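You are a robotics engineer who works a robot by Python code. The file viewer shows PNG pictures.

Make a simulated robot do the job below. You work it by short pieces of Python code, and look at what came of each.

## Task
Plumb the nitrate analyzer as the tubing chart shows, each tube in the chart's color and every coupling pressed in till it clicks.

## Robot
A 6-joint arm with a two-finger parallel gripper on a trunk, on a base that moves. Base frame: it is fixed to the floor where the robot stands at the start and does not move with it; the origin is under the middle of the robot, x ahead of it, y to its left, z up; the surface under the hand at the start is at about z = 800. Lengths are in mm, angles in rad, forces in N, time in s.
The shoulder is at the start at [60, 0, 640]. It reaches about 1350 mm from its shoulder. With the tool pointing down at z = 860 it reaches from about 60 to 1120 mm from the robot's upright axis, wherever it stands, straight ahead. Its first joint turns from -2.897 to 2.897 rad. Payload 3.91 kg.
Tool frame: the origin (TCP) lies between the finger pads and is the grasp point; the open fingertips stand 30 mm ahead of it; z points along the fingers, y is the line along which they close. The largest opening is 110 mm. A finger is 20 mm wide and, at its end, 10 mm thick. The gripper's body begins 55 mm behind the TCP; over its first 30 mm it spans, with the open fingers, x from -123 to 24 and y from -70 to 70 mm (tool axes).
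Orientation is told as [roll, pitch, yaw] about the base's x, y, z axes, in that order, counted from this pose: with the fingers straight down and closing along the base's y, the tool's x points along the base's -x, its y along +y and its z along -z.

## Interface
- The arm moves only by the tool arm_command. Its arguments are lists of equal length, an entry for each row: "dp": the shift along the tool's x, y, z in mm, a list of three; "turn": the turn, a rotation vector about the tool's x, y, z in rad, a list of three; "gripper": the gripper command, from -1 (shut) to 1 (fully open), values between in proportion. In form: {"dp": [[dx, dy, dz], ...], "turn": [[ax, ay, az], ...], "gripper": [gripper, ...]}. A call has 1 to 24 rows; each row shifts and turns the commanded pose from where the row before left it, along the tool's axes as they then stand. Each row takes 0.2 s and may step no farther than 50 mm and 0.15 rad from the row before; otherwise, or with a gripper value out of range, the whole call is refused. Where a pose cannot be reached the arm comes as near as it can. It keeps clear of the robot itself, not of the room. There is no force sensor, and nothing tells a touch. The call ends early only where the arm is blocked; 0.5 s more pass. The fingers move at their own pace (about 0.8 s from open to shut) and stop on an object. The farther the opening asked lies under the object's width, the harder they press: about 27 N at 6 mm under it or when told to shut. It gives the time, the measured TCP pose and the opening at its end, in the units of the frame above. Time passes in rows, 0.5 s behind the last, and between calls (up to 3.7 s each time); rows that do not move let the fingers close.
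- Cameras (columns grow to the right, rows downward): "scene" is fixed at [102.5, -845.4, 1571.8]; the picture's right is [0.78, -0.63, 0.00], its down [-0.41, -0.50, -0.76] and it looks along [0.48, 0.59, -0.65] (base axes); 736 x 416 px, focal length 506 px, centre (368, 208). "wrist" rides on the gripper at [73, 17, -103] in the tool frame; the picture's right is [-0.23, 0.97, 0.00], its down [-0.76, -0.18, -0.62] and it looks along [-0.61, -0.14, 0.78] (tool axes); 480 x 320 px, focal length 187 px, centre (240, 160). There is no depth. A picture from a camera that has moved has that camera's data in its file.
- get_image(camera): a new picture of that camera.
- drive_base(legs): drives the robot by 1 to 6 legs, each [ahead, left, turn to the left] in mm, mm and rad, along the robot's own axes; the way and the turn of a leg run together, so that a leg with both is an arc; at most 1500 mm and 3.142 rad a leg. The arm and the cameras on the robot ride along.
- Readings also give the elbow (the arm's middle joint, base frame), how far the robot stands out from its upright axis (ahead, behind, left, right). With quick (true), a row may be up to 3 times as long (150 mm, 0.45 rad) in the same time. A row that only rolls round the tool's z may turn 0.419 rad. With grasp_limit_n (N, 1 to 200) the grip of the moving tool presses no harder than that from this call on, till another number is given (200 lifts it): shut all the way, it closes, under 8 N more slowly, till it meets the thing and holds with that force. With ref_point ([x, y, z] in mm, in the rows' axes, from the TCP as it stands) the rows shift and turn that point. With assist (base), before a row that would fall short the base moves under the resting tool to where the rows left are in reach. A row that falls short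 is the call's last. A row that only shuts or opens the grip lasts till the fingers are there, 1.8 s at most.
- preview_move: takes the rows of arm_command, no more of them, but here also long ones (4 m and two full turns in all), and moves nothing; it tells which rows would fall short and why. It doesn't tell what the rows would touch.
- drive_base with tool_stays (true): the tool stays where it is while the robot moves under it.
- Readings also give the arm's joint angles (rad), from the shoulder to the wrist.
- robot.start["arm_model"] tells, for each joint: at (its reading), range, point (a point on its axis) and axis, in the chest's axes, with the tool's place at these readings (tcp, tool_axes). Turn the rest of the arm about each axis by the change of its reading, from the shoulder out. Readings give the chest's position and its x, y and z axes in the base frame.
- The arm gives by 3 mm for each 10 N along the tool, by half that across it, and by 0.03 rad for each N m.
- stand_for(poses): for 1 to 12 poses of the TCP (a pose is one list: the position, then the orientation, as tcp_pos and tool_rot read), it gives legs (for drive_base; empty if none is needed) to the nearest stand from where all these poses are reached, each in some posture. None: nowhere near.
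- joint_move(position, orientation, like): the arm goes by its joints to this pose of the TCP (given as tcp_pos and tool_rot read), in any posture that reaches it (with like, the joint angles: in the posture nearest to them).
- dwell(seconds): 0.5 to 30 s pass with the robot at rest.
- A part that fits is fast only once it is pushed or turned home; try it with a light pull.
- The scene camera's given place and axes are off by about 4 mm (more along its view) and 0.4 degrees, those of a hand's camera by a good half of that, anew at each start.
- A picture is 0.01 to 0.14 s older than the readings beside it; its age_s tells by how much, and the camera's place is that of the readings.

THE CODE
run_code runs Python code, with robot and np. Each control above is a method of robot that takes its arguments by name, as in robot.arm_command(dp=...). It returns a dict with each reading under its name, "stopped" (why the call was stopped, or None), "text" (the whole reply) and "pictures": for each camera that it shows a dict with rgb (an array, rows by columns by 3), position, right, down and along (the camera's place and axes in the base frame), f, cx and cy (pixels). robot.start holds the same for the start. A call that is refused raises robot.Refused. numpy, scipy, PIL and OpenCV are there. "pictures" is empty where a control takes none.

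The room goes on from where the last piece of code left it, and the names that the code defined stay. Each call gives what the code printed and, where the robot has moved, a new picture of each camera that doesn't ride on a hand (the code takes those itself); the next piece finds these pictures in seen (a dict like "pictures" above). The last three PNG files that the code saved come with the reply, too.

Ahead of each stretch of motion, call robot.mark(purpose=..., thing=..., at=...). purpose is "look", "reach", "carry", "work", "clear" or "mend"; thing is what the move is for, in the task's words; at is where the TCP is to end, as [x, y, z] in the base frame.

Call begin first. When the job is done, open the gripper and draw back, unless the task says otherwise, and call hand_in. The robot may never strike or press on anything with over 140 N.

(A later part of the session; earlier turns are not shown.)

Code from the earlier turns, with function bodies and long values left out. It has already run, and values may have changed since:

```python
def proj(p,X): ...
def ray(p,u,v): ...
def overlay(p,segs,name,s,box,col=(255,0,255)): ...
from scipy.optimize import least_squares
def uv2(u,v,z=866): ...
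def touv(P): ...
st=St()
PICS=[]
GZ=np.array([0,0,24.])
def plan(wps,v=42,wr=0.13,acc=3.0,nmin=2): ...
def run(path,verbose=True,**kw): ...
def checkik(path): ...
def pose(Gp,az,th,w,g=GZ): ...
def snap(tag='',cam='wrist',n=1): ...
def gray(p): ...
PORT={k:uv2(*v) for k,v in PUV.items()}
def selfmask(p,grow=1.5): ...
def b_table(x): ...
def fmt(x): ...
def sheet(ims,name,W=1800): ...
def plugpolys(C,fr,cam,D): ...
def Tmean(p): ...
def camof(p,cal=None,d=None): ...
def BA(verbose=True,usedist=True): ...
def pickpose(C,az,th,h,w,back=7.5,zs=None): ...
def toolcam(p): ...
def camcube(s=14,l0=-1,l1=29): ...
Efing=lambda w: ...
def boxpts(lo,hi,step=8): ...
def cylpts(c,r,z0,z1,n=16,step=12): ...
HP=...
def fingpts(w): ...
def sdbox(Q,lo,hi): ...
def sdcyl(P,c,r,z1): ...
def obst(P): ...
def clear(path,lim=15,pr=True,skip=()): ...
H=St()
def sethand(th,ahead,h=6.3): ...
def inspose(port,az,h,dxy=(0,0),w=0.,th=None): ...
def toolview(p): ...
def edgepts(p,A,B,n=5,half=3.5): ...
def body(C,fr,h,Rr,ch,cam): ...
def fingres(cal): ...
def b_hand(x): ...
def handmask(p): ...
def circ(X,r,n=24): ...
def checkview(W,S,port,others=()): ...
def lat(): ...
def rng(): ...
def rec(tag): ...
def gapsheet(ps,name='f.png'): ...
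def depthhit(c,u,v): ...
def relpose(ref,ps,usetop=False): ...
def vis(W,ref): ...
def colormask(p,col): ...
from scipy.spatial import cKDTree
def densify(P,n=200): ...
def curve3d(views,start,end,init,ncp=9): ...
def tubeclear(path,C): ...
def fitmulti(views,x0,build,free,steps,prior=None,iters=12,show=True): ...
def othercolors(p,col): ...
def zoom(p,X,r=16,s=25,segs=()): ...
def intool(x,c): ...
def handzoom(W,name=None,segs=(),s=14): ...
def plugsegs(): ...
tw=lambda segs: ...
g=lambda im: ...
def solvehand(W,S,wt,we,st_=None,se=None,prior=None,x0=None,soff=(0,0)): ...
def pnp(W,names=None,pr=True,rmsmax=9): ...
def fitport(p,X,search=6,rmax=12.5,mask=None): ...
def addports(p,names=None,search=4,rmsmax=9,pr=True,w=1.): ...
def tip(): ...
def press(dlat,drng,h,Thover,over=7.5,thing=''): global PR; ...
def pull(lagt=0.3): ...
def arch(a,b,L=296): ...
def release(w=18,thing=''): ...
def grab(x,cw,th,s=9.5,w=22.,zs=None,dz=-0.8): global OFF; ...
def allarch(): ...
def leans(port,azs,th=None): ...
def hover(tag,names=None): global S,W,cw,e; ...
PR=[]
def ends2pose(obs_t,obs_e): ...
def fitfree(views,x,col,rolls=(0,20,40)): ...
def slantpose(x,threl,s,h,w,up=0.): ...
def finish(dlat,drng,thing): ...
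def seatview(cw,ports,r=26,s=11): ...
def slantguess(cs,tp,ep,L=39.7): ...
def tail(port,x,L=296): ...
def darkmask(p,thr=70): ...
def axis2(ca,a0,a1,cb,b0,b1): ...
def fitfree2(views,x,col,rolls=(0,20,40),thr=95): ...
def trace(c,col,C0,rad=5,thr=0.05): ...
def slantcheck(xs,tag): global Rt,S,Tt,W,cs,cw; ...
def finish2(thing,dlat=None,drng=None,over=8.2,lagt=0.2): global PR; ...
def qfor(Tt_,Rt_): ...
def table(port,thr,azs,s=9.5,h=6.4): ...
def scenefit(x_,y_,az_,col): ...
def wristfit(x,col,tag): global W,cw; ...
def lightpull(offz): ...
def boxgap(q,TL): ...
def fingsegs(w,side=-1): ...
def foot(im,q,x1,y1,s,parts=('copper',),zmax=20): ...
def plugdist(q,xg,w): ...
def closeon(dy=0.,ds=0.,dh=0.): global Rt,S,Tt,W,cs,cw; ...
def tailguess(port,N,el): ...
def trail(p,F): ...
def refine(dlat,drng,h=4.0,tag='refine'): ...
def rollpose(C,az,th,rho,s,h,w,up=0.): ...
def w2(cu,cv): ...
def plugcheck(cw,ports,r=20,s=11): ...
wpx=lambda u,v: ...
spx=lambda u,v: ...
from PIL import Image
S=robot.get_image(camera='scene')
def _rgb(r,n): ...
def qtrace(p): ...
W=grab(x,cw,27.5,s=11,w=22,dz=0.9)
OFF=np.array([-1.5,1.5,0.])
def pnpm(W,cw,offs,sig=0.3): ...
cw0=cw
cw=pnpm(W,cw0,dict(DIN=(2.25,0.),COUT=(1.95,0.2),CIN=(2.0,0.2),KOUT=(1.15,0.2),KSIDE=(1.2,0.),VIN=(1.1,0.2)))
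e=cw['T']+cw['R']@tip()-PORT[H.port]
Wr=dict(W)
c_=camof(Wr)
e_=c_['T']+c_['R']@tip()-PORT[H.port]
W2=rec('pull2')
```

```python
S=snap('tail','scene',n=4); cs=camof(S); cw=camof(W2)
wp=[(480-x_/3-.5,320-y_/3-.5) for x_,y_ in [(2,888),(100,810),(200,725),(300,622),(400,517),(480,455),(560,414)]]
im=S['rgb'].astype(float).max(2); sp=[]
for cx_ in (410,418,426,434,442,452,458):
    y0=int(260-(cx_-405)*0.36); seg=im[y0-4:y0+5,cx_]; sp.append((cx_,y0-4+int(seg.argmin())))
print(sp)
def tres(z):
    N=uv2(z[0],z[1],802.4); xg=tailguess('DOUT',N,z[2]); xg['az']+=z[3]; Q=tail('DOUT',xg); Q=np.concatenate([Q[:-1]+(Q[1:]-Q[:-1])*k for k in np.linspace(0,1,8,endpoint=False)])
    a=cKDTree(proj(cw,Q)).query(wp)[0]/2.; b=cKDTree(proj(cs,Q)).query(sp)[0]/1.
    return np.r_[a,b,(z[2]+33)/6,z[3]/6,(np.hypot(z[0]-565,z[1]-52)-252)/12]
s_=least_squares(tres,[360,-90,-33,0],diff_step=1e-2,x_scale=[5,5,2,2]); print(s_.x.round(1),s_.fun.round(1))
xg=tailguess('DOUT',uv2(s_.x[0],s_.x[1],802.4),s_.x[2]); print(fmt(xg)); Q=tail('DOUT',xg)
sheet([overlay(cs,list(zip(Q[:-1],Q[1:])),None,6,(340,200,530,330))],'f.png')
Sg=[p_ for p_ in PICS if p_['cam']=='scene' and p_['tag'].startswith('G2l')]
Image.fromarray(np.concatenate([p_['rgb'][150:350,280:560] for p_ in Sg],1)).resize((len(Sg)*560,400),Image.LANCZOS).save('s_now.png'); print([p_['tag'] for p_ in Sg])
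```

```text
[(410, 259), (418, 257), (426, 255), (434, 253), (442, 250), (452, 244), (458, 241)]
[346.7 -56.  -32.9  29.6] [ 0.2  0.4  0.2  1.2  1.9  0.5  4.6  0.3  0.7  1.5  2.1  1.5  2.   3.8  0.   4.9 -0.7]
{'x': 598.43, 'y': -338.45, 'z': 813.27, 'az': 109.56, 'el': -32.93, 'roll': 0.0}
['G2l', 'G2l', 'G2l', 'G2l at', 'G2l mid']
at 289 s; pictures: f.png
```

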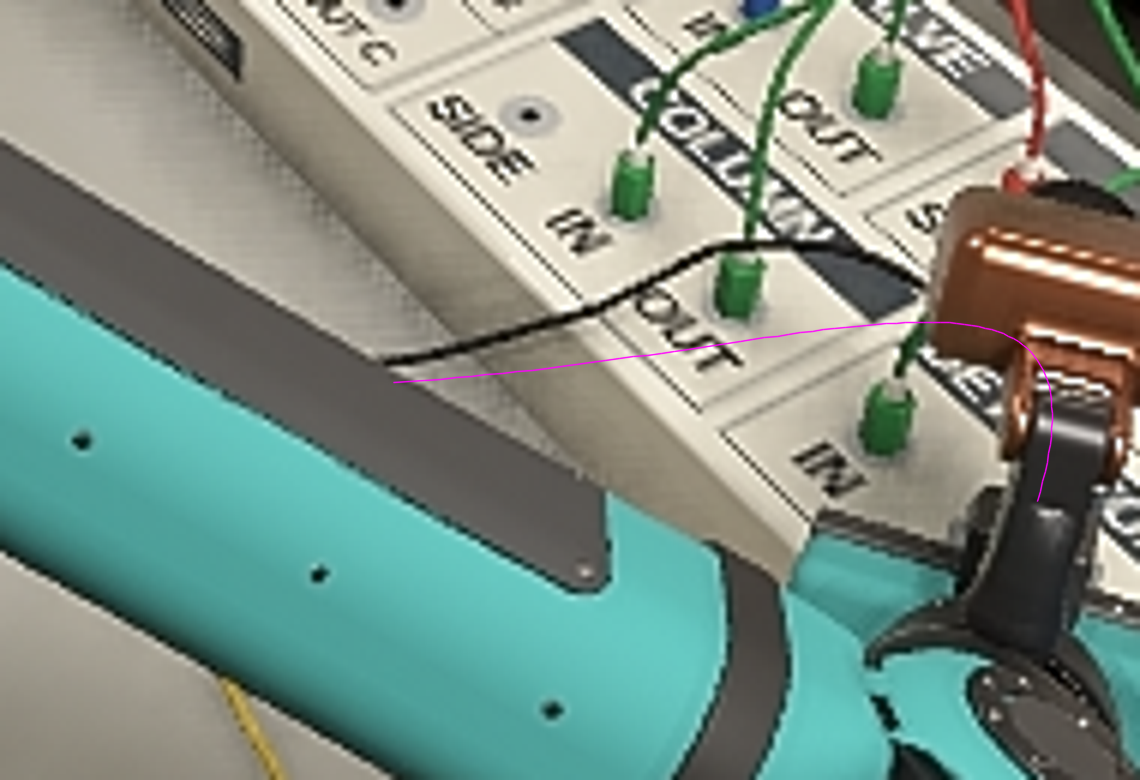

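```python
spx=np.array([(340+a/6-.5,200+b/6-.5) for a,b in [(385,362),(470,345),(590,312),(650,283),(720,246),(790,243),(850,252),(920,288)]])
wpx=np.array([(480-x_/3-.5,320-y_/3-.5) for x_,y_ in [(2,888),(50,851),(100,810),(200,725),(300,622),(400,517),(440,483),(480,455),(520,432),(560,414)]])
dens=lambda P,n=40:np.concatenate([P[:-1]+(P[1:]-P[:-1])*k for k in np.linspace(0,1,n,endpoint=False)])
tr_=cKDTree(dens(spx))
for w_ in wpx:
    d=ray(cw,*w_); Pk=cw['position']+np.arange(100,450,0.5)[:,None]*d; dd=tr_.query(proj(cs,Pk))[0]; k=dd.argmin(); print(touv(Pk[k]).round(),Pk[k][2].round(),dd[k].round(1))
```

```text
[373. -28.] 828.0 0.1
[381. -21.] 834.0 0.1
[389. -14.] 842.0 0.1
[407.   2.] 859.0 0.2
[427.  21.] 884.0 0.0
[454.  41.] 912.0 0.1
[469.  46.] 920.0 0.1
[486.  50.] 926.0 0.1
[503.  52.] 929.0 0.1
[515.  59.] 932.0 7.6
at 289 s; pictures: none, as the robot has not moved
```

```python
Hs=dict(vars(H)); OFFs=OFF.copy()
print({k:(v.min(0).round(),v.max(0).round()) for k,v in HP.items()})
Cc=uv2(346,-51,811); 
for az in (100,110,117,124):
  for thr in (18,23,28):
    xg=dict(x=Cc[0],y=Cc[1],z=811.,az=az,el=-26,roll=0.); q=slantpose(xg,thr,11,6,26); qq=qfor(q[0],q[1])
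    print(az,thr,clear([q],40,pr=False,skip=[('fingers','table')])[:3],tubeclear([q],allarch()),qq.round(2))
for thr in (14,18,23): table('WIN',thr,[220,228,235],s=11)
vars(H).update(Hs)
```

```text
{'body': (array([ -24.,  -57., -100.]), array([ 24.,  57., -55.])), 'motor': (array([ -50.,  -18., -105.]), array([-24.,  18., -62.])), 'copper': (array([-124.,  -32., -110.]), array([-84.,  36., -48.])), 'cam': (array([  25.,    4., -135.]), array([100.,  35., -96.])), 'wrist': (array([ -68.,  -68., -273.]), array([  68.,   68., -100.]))}
100 18 [(21.5, ('fingers', 'analyzer'), 0), (30.5, ('body', 'analyzer'), 0), (33.4, ('copper', 'plugs'), 0)] (37.6, 'copper', 0) [ 0.5   0.08  0.    1.92 -0.12  1.06  0.95]
100 23 [(20.9, ('fingers', 'analyzer'), 0), (29.4, ('copper', 'plugs'), 0), (33.2, ('copper', 'analyzer'), 0)] (37.2, 'copper', 0) [ 0.53  0.1   0.    1.89 -0.04  1.12  0.89]
100 28 [(20.1, ('fingers', 'analyzer'), 0), (24.6, ('copper', 'analyzer'), 0), (28.0, ('copper', 'plugs'), 0)] (37.0, 'copper', 0) [0.55 0.12 0.   1.86 0.03 1.18 0.83]
110 18 [(21.7, ('fingers', 'analyzer'), 0), (22.4, ('copper', 'plugs'), 0), (33.0, ('body', 'analyzer'), 0)] (23.0, 'copper', 0) [ 0.51  0.07  0.    1.93 -0.11  1.04  0.76]
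110 23 [(12.5, ('copper', 'plugs'), 0), (20.9, ('fingers', 'analyzer'), 0), (32.6, ('copper', 'analyzer'), 0)] (17.8, 'copper', 0) [ 0.53  0.1   0.    1.89 -0.04  1.11  0.71]
110 28 [(6.8, ('copper', 'plugs'), 0), (19.6, ('fingers', 'analyzer'), 0), (24.4, ('copper', 'analyzer'), 0)] (15.8, 'copper', 0) [0.55 0.12 0.   1.86 0.02 1.19 0.66]
117 18 [(21.7, ('copper', 'plugs'), 0), (22.5, ('fingers', 'analyzer'), 0), (34.4, ('body', 'analyzer'), 0)] (21.8, 'copper', 0) [ 0.51  0.07  0.    1.93 -0.09  1.03  0.63]
117 23 [(9.9, ('copper', 'plugs'), 0), (21.4, ('fingers', 'analyzer'), 0), (32.5, ('copper', 'analyzer'), 0)] (13.3, 'copper', 0) [ 0.53  0.1   0.    1.9  -0.03  1.11  0.58]
117 28 [(-0.5, ('copper', 'plugs'), 0), (19.8, ('fingers', 'analyzer'), 0), (24.4, ('copper', 'analyzer'), 0)] (5.5, 'copper', 0) [0.55 0.12 0.   1.86 0.02 1.19 0.54]
124 18 [(17.8, ('copper', 'plugs'), 0), (23.6, ('fingers', 'analyzer'), 0), (35.4, ('body', 'analyzer'), 0)] (14.4, 'copper', 0) [ 0.52  0.07  0.    1.93 -0.07  1.02  0.49]
124 23 [(7.1, ('copper', 'plugs'), 0), (22.4, ('fingers', 'analyzer'), 0), (32.5, ('copper', 'analyzer'), 0)] (12.2, 'copper', 0) [ 0.53  0.09  0.    1.9  -0.03  1.1   0.45]
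124 28 [(-0.0, ('copper', 'plugs'), 0), (20.5, ('fingers', 'analyzer'), 0), (24.4, ('copper', 'analyzer'), 0)] (9.0, 'copper', 0) [0.55 0.12 0.   1.86 0.02 1.19 0.42]
WIN 14 220: j1.58/1.3 bod-ana 10 t61 | 228: j1.72/1.3 bod-ana 10 t62 | 235: j1.84/1.2 bod-ana 10 t64
WIN 18 220: j1.56/1.2 bod-ana 16 t61 | 228: j1.70/1.2 bod-ana 16 t62 | 235: j1.82/1.2 bod-ana 16 t64
WIN 23 220: j1.54/1.2 bod-ana 24 t61 | 228: j1.68/1.1 bod-ana 24 t62 | 235: j1.80/1.1 bod-ana 24 t64
at 289 s; pictures: none, as the robot has not moved
```

```python
TAILK=dens(np.array([uv2(*a) for a in [(565,52,891),(555,52,920),(530,52,930),(503,52,929),(469,46,920),(454,41,912),(427,21,884),(407,2,859),(373,-28,828),(360,-39,819)]]),8)
sv=(st.T.copy(),st.R.copy(),st.w); Hs=dict(vars(H))
def mk():
    global OFF
    OFF=np.array([-1.8,1.5,1.0]); back=(st.T-st.R[:,2]*35,st.R,18)
    xg=dict(x=Cc[0],y=Cc[1],z=811.,az=113,el=-26,roll=0.)
    return plan([back,pose(uv2(530,-45,920),183,-45,26),pose(uv2(430,-78,905),142,-22,26),slantpose(xg,21,11,6,26,up=48)],v=42)
st.T=st.T+[0,0,-0.7]; p=mk(); checkik(p); clear(p,25); print(tubeclear(p,allarch()),tubeclear(p[3:],TAILK)); print(touv(p[-1][0]),p[-1][0][2])
st.T,st.R,st.w=sv; vars(H).update(Hs)
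if tubeclear(p,allarch())[0]>12:
    release(18,'black coupling at DETECTOR OUT'); p=mk()
    robot.mark(purpose='reach',thing='second black tube coupling',at=p[-1][0].round().tolist()); run(p)
    W=snap('Kl',n=4); S=snap('Kl','scene',n=6); cw=camof(W); cs=camof(S)
    sheet([overlay(cw,[],None,6,(180,50,320,190)),zoom(cs,Cc,35,12,[])],'f.png',1800)
```

```text
rows 19 max joint step 0.24 min j5 0.77 ok [ 0.52  0.06  1.85 -0.06  1.16  0.67]
clear [(9.2, ('fingers', 'analyzer'), 0)]
(27.0, 'copper', 18) (40.0, 'fingers', 15)
[343.594 -51.146] 886.2609473605645
w 17.5
t 294.2 rows 19 tcp [ 597.6 -317.4  885.5] err [-0.4  2.7 -0.8] rot err [-0.002 -0.001 -0.001] w 25.8 
box (357, 225, 427, 295) 12
at 294 s; pictures: scene, f.png
```

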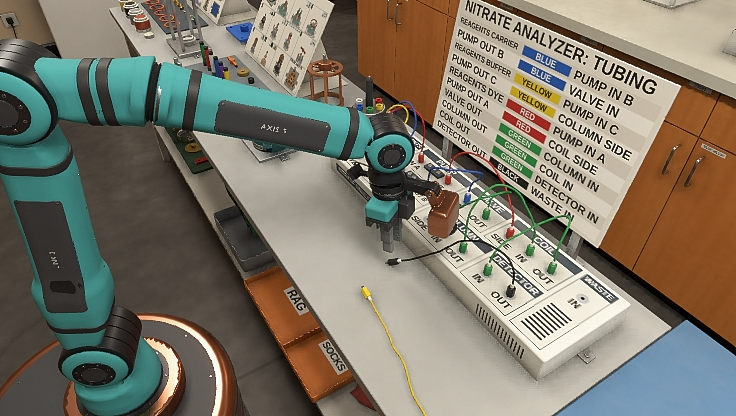

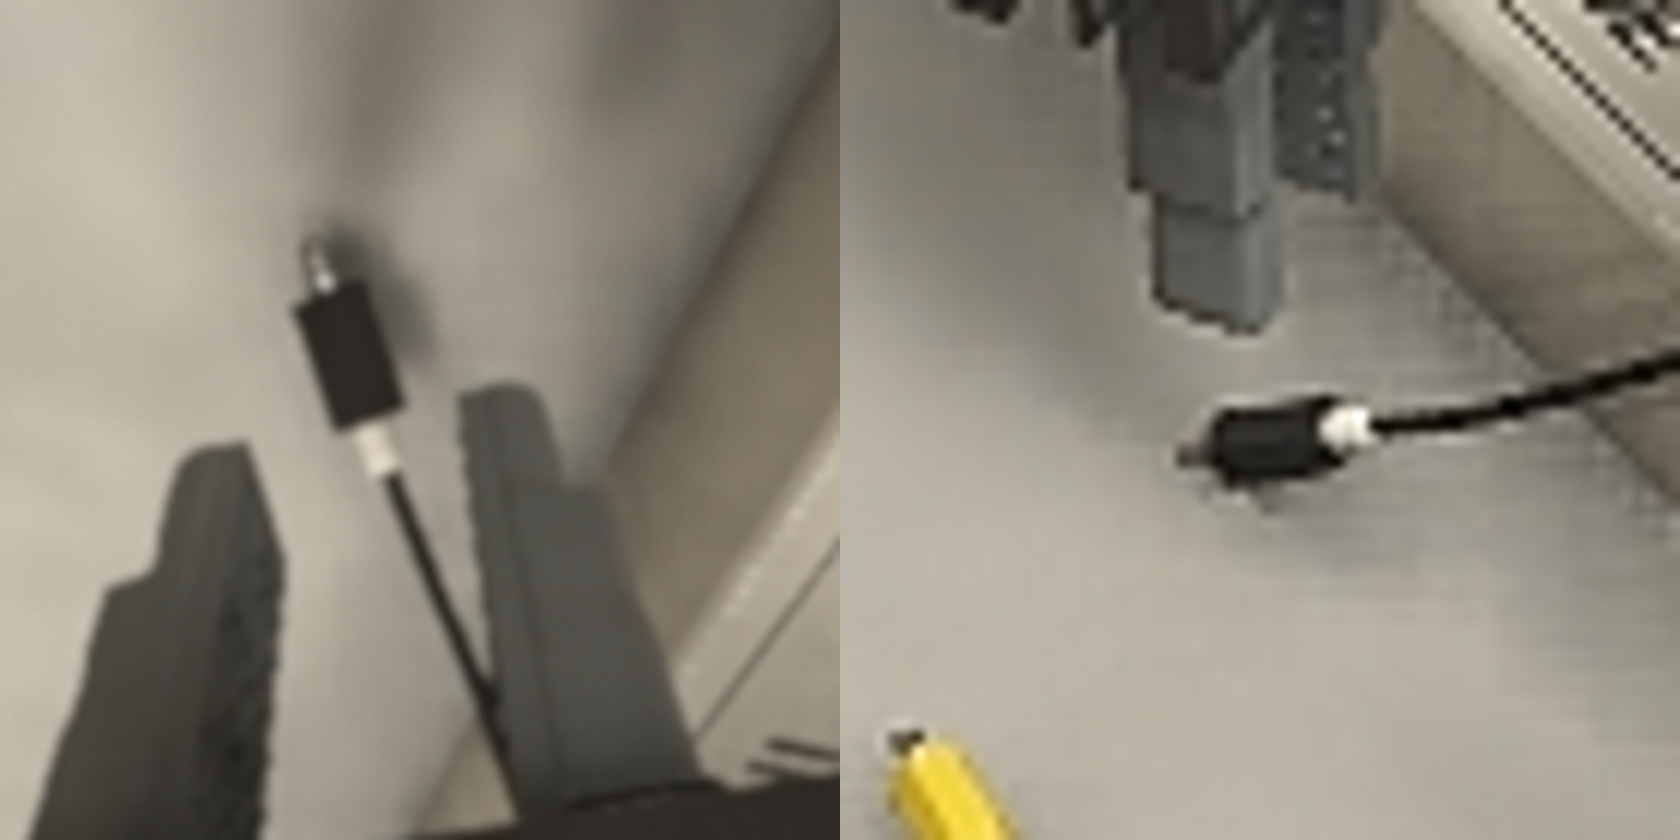

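```python
wpx_=lambda a,b:(180+a/6-.5,50+b/6-.5); spx_=lambda a,b:(357+(a-840)/12-.5,225+b/12-.5)
xe=ends2pose([(cw,wpx_(311,238)),(cs,spx_(1177,458))],[(cw,wpx_(386,474)),(cs,spx_(1372,425))])
print(axis2(cw,wpx_(311,238),wpx_(386,474),cs,spx_(1177,458),spx_(1372,425)))
xf=fitfree2([cw,cs],xe,'black')
```

```text
Traceback (most recent call last):
  File "code190", line 2, in <module>
    xe=ends2pose([(cw,wpx_(311,238)),(cs,spx_(1177,458))],[(cw,wpx_(386,474)),(cs,spx_(1372,425))])
  File "code64", line 3, in ends2pose
    t,rt=tri(obs_t); e_,re=tri(obs_e); d=t-e_; L=np.linalg.norm(d); a=d/L; C=(t+e_)/2-0.15*a
         ~~~^^^^^^^
  File "code2", line 14, in tri
    for p,u,v in obs:
        ^^^^^
ValueError: not enough values to unpack (expected 3, got 2)
at 294 s; pictures: none, as the robot has not moved
```

```python
xe=ends2pose([(cw,*wpx_(311,238)),(cs,*spx_(1177,458))],[(cw,*wpx_(386,474)),(cs,*spx_(1372,425))])
print(axis2(cw,wpx_(311,238),wpx_(386,474),cs,spx_(1177,458),spx_(1372,425)))
xf=fitfree2([cw,cs],xe,'black')
```

```text
ends [ 587.7 -310.1  801.8] [ 605.  -339.1  822.3] len 39.5 [[-0.5, -0.4], [0.2, -0.1], [-0.1, -0.1], [0.0, -0.1]] {'x': 596.38, 'y': -324.74, 'z': 812.13, 'az': 120.83, 'el': -31.19, 'roll': 0.0}
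(np.float64(120.48749571005514), np.float64(-31.47668274001547))
{'x': 598.31, 'y': -326.3, 'z': 810.22, 'az': 118.99, 'el': -33.26, 'roll': -26.41, 'rms': [13.29, 22.8], 'sd': [0.15, 0.14, 0.17, 0.51, 0.78, 2.45]}
{'x': 598.32, 'y': -326.3, 'z': 810.44, 'az': 119.24, 'el': -33.75, 'roll': 34.46, 'rms': [13.01, 21.94], 'sd': [0.16, 0.13, 0.19, 0.49, 0.81, 2.14]}
{'x': 598.39, 'y': -326.35, 'z': 810.34, 'az': 119.17, 'el': -33.77, 'roll': 33.92, 'rms': [12.96, 22.28], 'sd': [0.14, 0.13, 0.18, 0.48, 0.82, 1.93]}
at 294 s; pictures: f.png
```

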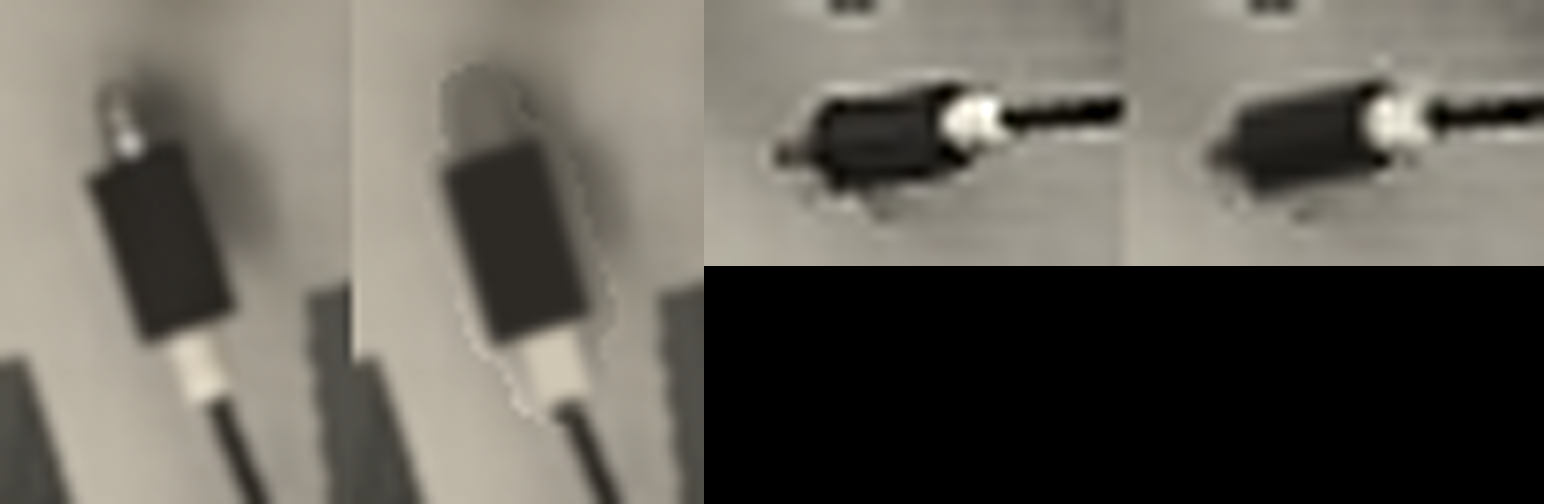

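```python
xs=dict(x=596.7,y=-325.0,z=811.9,az=117.,el=-31.3,roll=0.)
o=cw['T']-st.T; OFF=np.r_[0.6*o[:2]+0.4*np.array([-1.8,1.5]),0.8]; print(OFF)
q=slantpose(xs,22,11,6,25); c_=clear([q],30); t_=tubeclear([q],allarch()); print(t_,tubeclear([q],TAILK[:-14]))
if t_[0]>8 and all(a[0]>8 for a in c_ if a[1]!=('fingers','table')):
    p=plan([slantpose(xs,22,11,6,25,up=22),q],v=14,wr=0.06); checkik(p); run(p); slantcheck(dict(xs,az=120.),'Kl at')
```

```text
[-1.332  2.189  0.8  ]
clear [(9.3, ('fingers', 'table'), 0), (24.0, ('fingers', 'analyzer'), 0), (25.7, ('copper', 'plugs'), 0)]
(22.9, 'copper', 0) (14.1, 'fingers', 0)
rows 6 max joint step 0.06 min j5 1.01 ok [ 0.52  0.06  1.94 -0.11  1.01  0.63]
t 295.7 rows 6 tcp [ 594.5 -322.3  840.6] err [-2.5  2.9  0.9] rot err [ 0.003  0.005 -0.001] w 25.8 
box (378, 247, 406, 275) 30
{'s': 9.92, 'h': 6.28, 'y': 0.62, 'th': 22.35, 'yaw': -2.52}
at 296 s; pictures: scene, f.png
```

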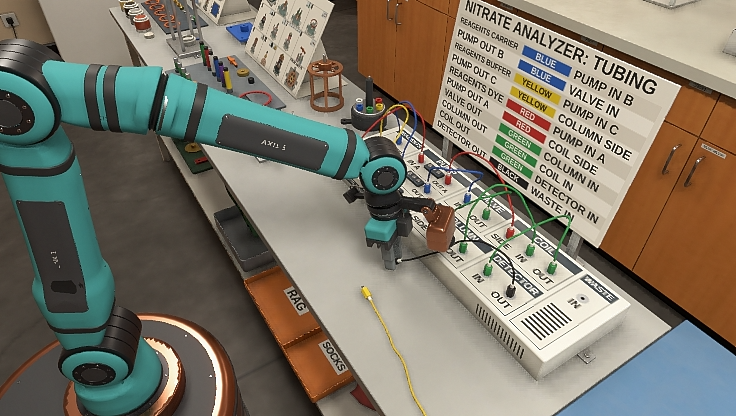

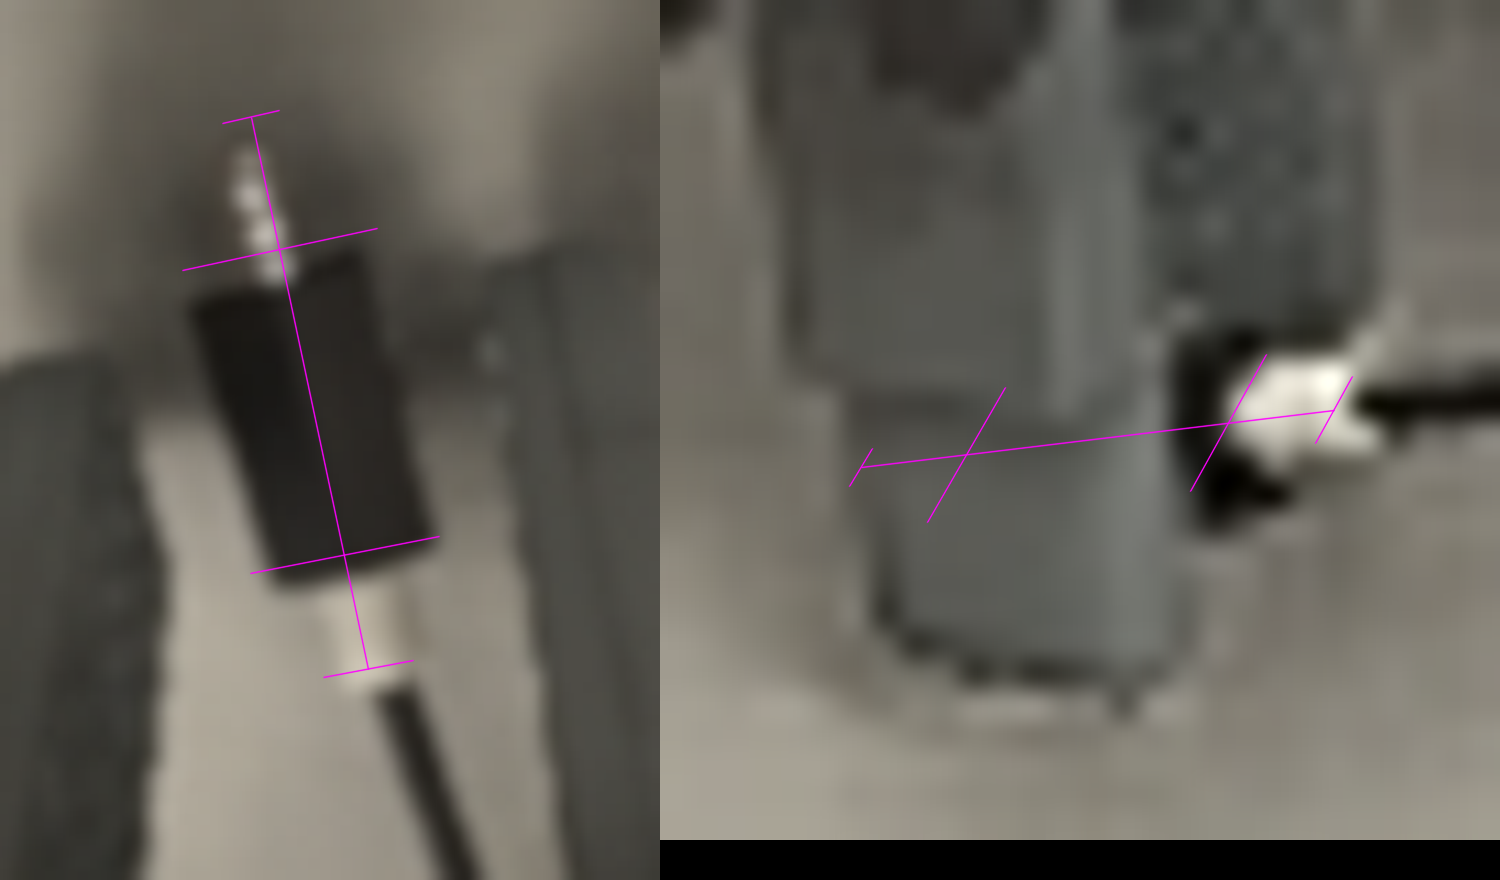

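```python
sethand(22,11.3,6.2); closeon(0.0,-2.1,0.)
```

```text
width 11.9
box (378, 247, 406, 275) 30
at 297 s; pictures: scene, f.png
```

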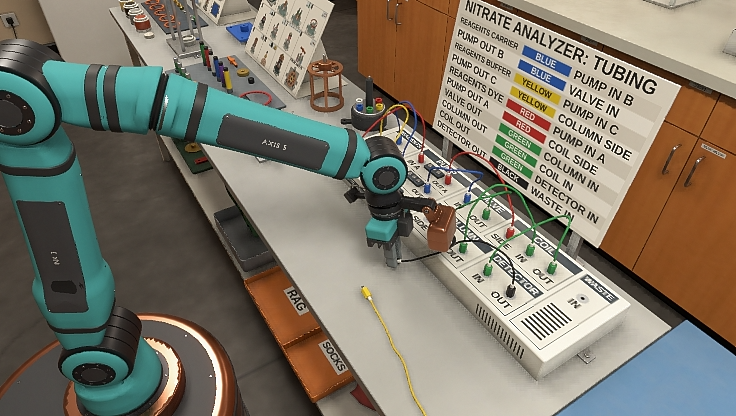

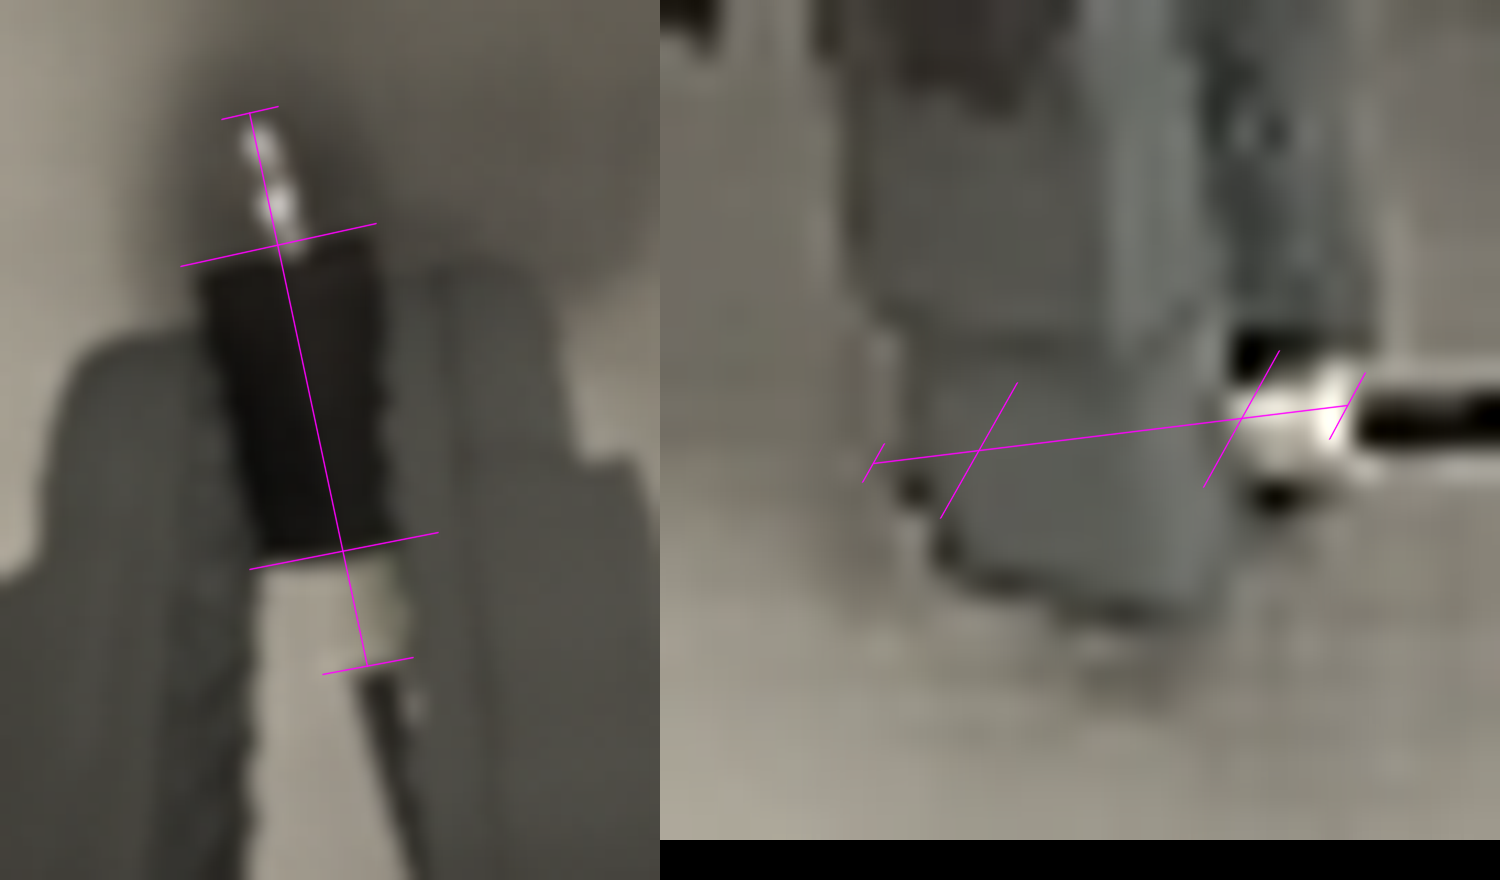

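```python
sethand(21,10.6,6.0); H.y=0.8; H.port='WIN'; OFF=np.array([-1.0,1.8,0.])
G0=st.T+st.R@GZ; print(touv(G0),G0[2])
p=plan([pose(uv2(365,-60,850),122,-12,0.),pose(uv2(430,-78,897),136,-22,0.)],v=36); checkik(p); clear(p,20); print(tubeclear(p,allarch()))
robot.mark(purpose='carry',thing='second black tube coupling to WASTE IN',at=inspose('WIN',225,9)[0].round().tolist())
run(p); W=snap('Kl mid',n=4); S=snap('Kl mid','scene',n=6); cw=camof(W); cs=camof(S); Tt,Rt=cw['T'],cw['R']
sheet([handzoom(W,None,plugsegs(),11),zoom(cs,Tt+Rt@H.c,14,30,tw(plugsegs())),zoom(cs,Tt+Rt@H.c,14,30,[])],'f.png',2400)
```

```text
[353.527 -48.329] 817.084043472232
rows 6 max joint step 0.15 min j5 0.88 ok [ 0.66 -0.04  1.92 -0.05  0.88  0.13]
clear [(17.8, ('fingers', 'table'), 0)]
(23.5, 'copper', 0)
t 298.3 rows 6 tcp [ 552.5 -395.9  919.9] err [-2.1  0.5  0.6] rot err [-0.002  0.001  0.   ] w 11.9 
box (392, 250, 420, 278) 30
box (392, 250, 420, 278) 30
at 298 s; pictures: scene
```

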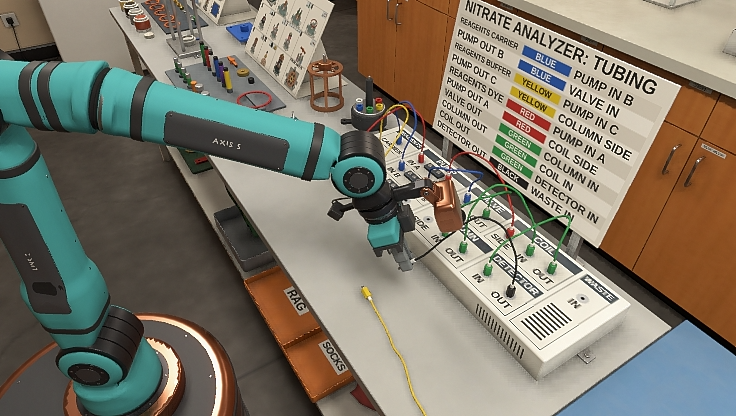

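```python
sheet([handzoom(W,None,plugsegs(),11),zoom(cs,Tt+Rt@H.c,14,30,tw(plugsegs()))],'f.png',1700)
sheet([handzoom(W,None,[],11),zoom(cs,Tt+Rt@H.c,14,30,[])],'f2.png',1700)
```

```text
box (392, 250, 420, 278) 30
box (392, 250, 420, 278) 30
at 298 s; pictures: f.png, f2.png
```

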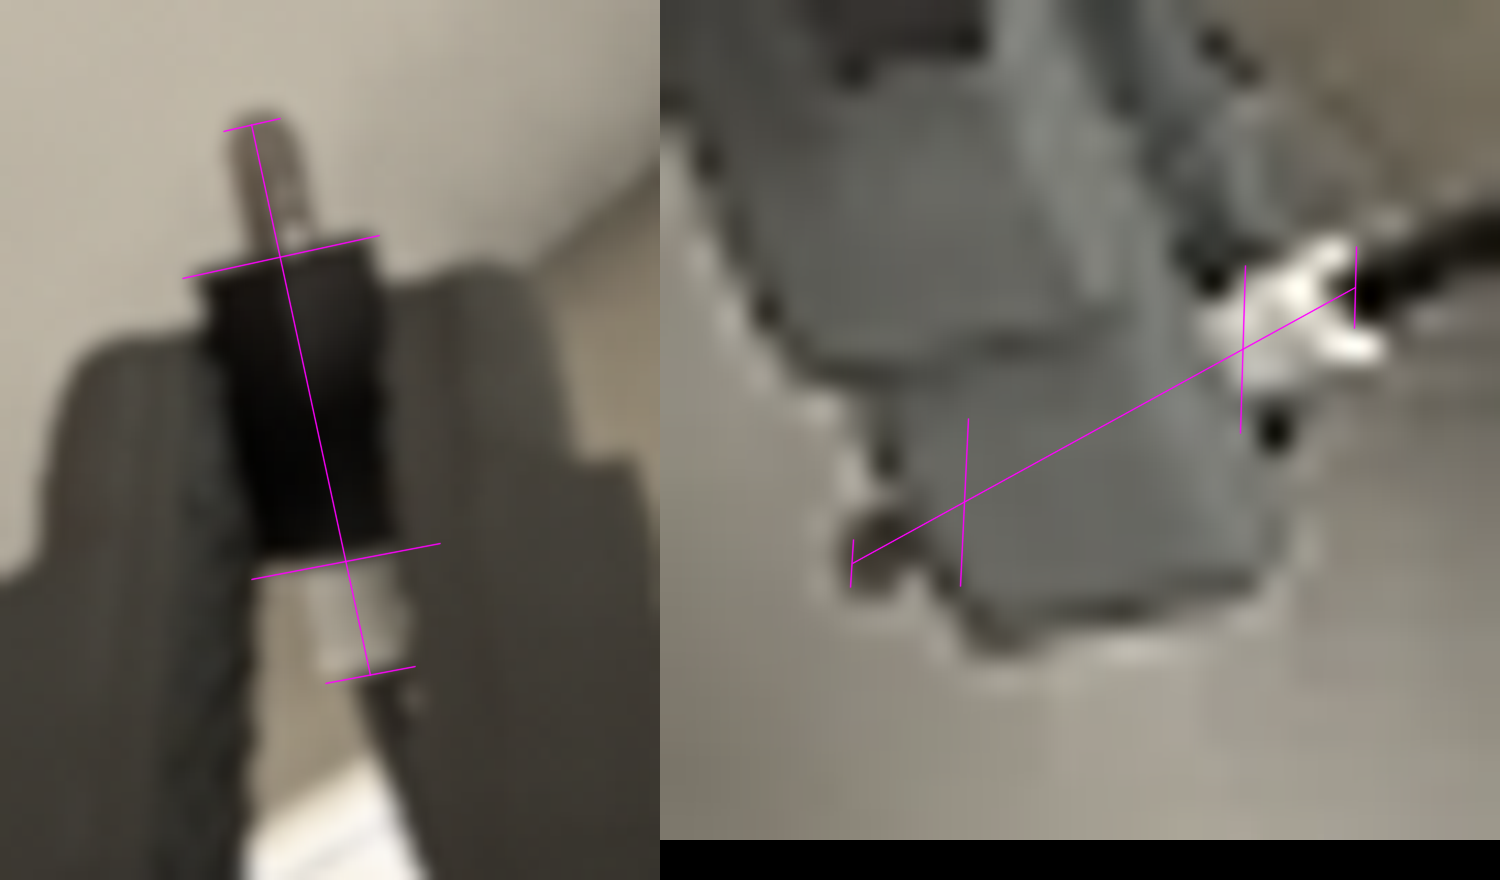

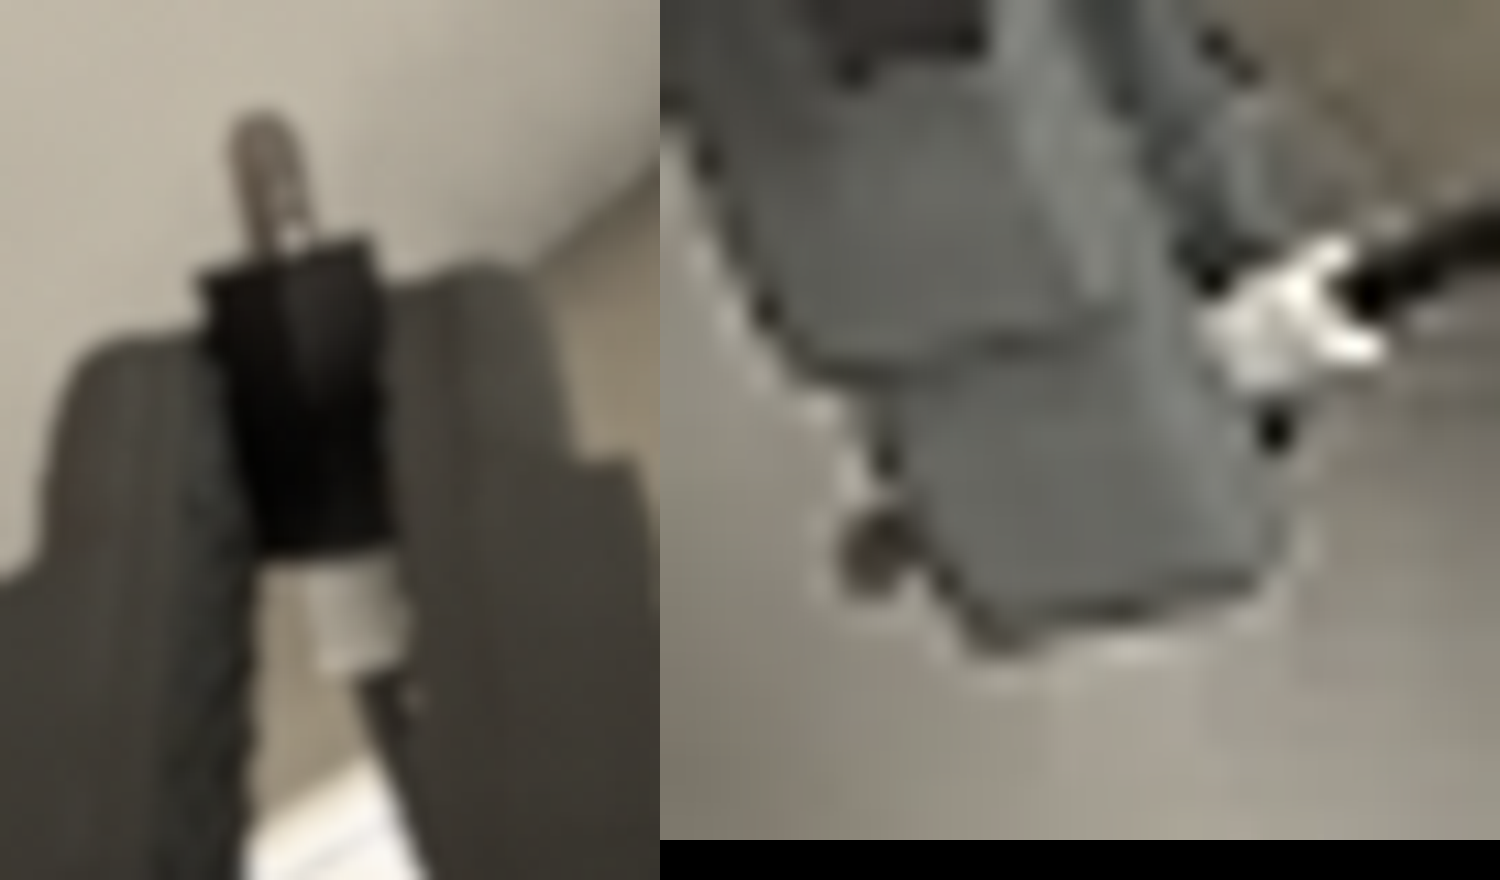

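```python
hz=lambda a,b:np.array([212+a/11-.5,92+b/11-.5]); sz=lambda a,b:np.array([392+(a-660)/30-.5,250+b/30-.5])
z_=solvehand(W,S,hz(260,112),hz(371,670),sz(846,566),sz(1350,298),prior=(21,3))
sethand(z_[2],z_[0],z_[1]); H.y=0.9
wps=[pose(uv2(560,-70,925),178,-46,0.),pose(uv2(650,50,928),215,-63,0.),inspose('WIN',226,26),inspose('WIN',226,9)]
p=plan(wps,v=40); checkik(p); clear(p,30); print(tubeclear(p,allarch())); clear([inspose('WIN',226,-9)],40)
for T,R,w in p:
    c=T+R@H.c; print(touv(c).round(), c[2].round(), round(np.linalg.norm(c-(R@H.a)*20-(PORT['DOUT']+[0,0,31]))),end=' | ')
```

```text
s,h,th,y,yaw [11.65  6.76 20.86  0.24  0.89] sd [0.19 0.5  1.34 0.14 0.45] res [ 0.   0.2 -0.1 -0.1  0.2 -0.1 -0.1  0.2 -0.2  0.3 -0. ]
rows 18 max joint step 0.27 min j5 0.72 ok [ 0.96  0.73  1.06  1.17  1.66 -1.85]
clear [(22.0, ('fingers', 'analyzer'), 17)]
(60.9, 'fingers', 17)
clear [(4.0, ('fingers', 'analyzer'), 0), (21.1, ('body', 'analyzer'), 0), (31.7, ('cam', 'table'), 0), (39.9, ('cam', 'analyzer'), 0)]
[434. -79.] 894.0 172 | [446. -80.] 897.0 165 | [464. -79.] 902.0 155 | [484. -78.] 907.0 146 | [503. -76.] 912.0 137 | [523. -74.] 916.0 131 | [543. -72.] 919.0 126 | [563. -69.] 920.0 123 | [584. -59.] 921.0 117 | [604. -42.] 922.0 108 | [622. -20.] 922.0 101 | [637.   6.] 923.0 97 | [647.  36.] 923.0 97 | [648.  73.] 923.0 100 | [646. 111.] 920.0 111 | [643. 146.] 914.0 129 | [642. 159.] 899.0 135 | [642. 159.] 889.0 133 |
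at 298 s; pictures: none, as the robot has not moved
```

```python
run(p); hover('WIN hover')
Image.fromarray(W['rgb']).resize((1440,960),Image.LANCZOS).rotate(180).save('w_now.png')
os_=__import__('shutil').copy('f.png','f2.png'); plugcheck(cw,['KOUT','DOUT','DIN','KIN','KSIDE','COUT'],r=16,s=16)
```

```text
t 302.4 rows 18 tcp [ 752.4 -659.6  901.4] err [-1.8 -0.7 -0.6] rot err [ 0.003 -0.    -0.   ] w 11.9 
no ports
lat -1.66 rng -2.00 z 8.66 off [-1.2 -0.9 -0.4]
tip-port [-0.19 -2.59  8.66] axis [ 0.     0.003 -1.   ]
KOUT 1.12 mm/px; DOUT 0.99 mm/px; DIN 1.31 mm/px; KIN 1.39 mm/px; KSIDE 1.66 mm/px; COUT 1.68 mm/px;
at 303 s; pictures: scene, w_now.png, f2.png, f.png
```

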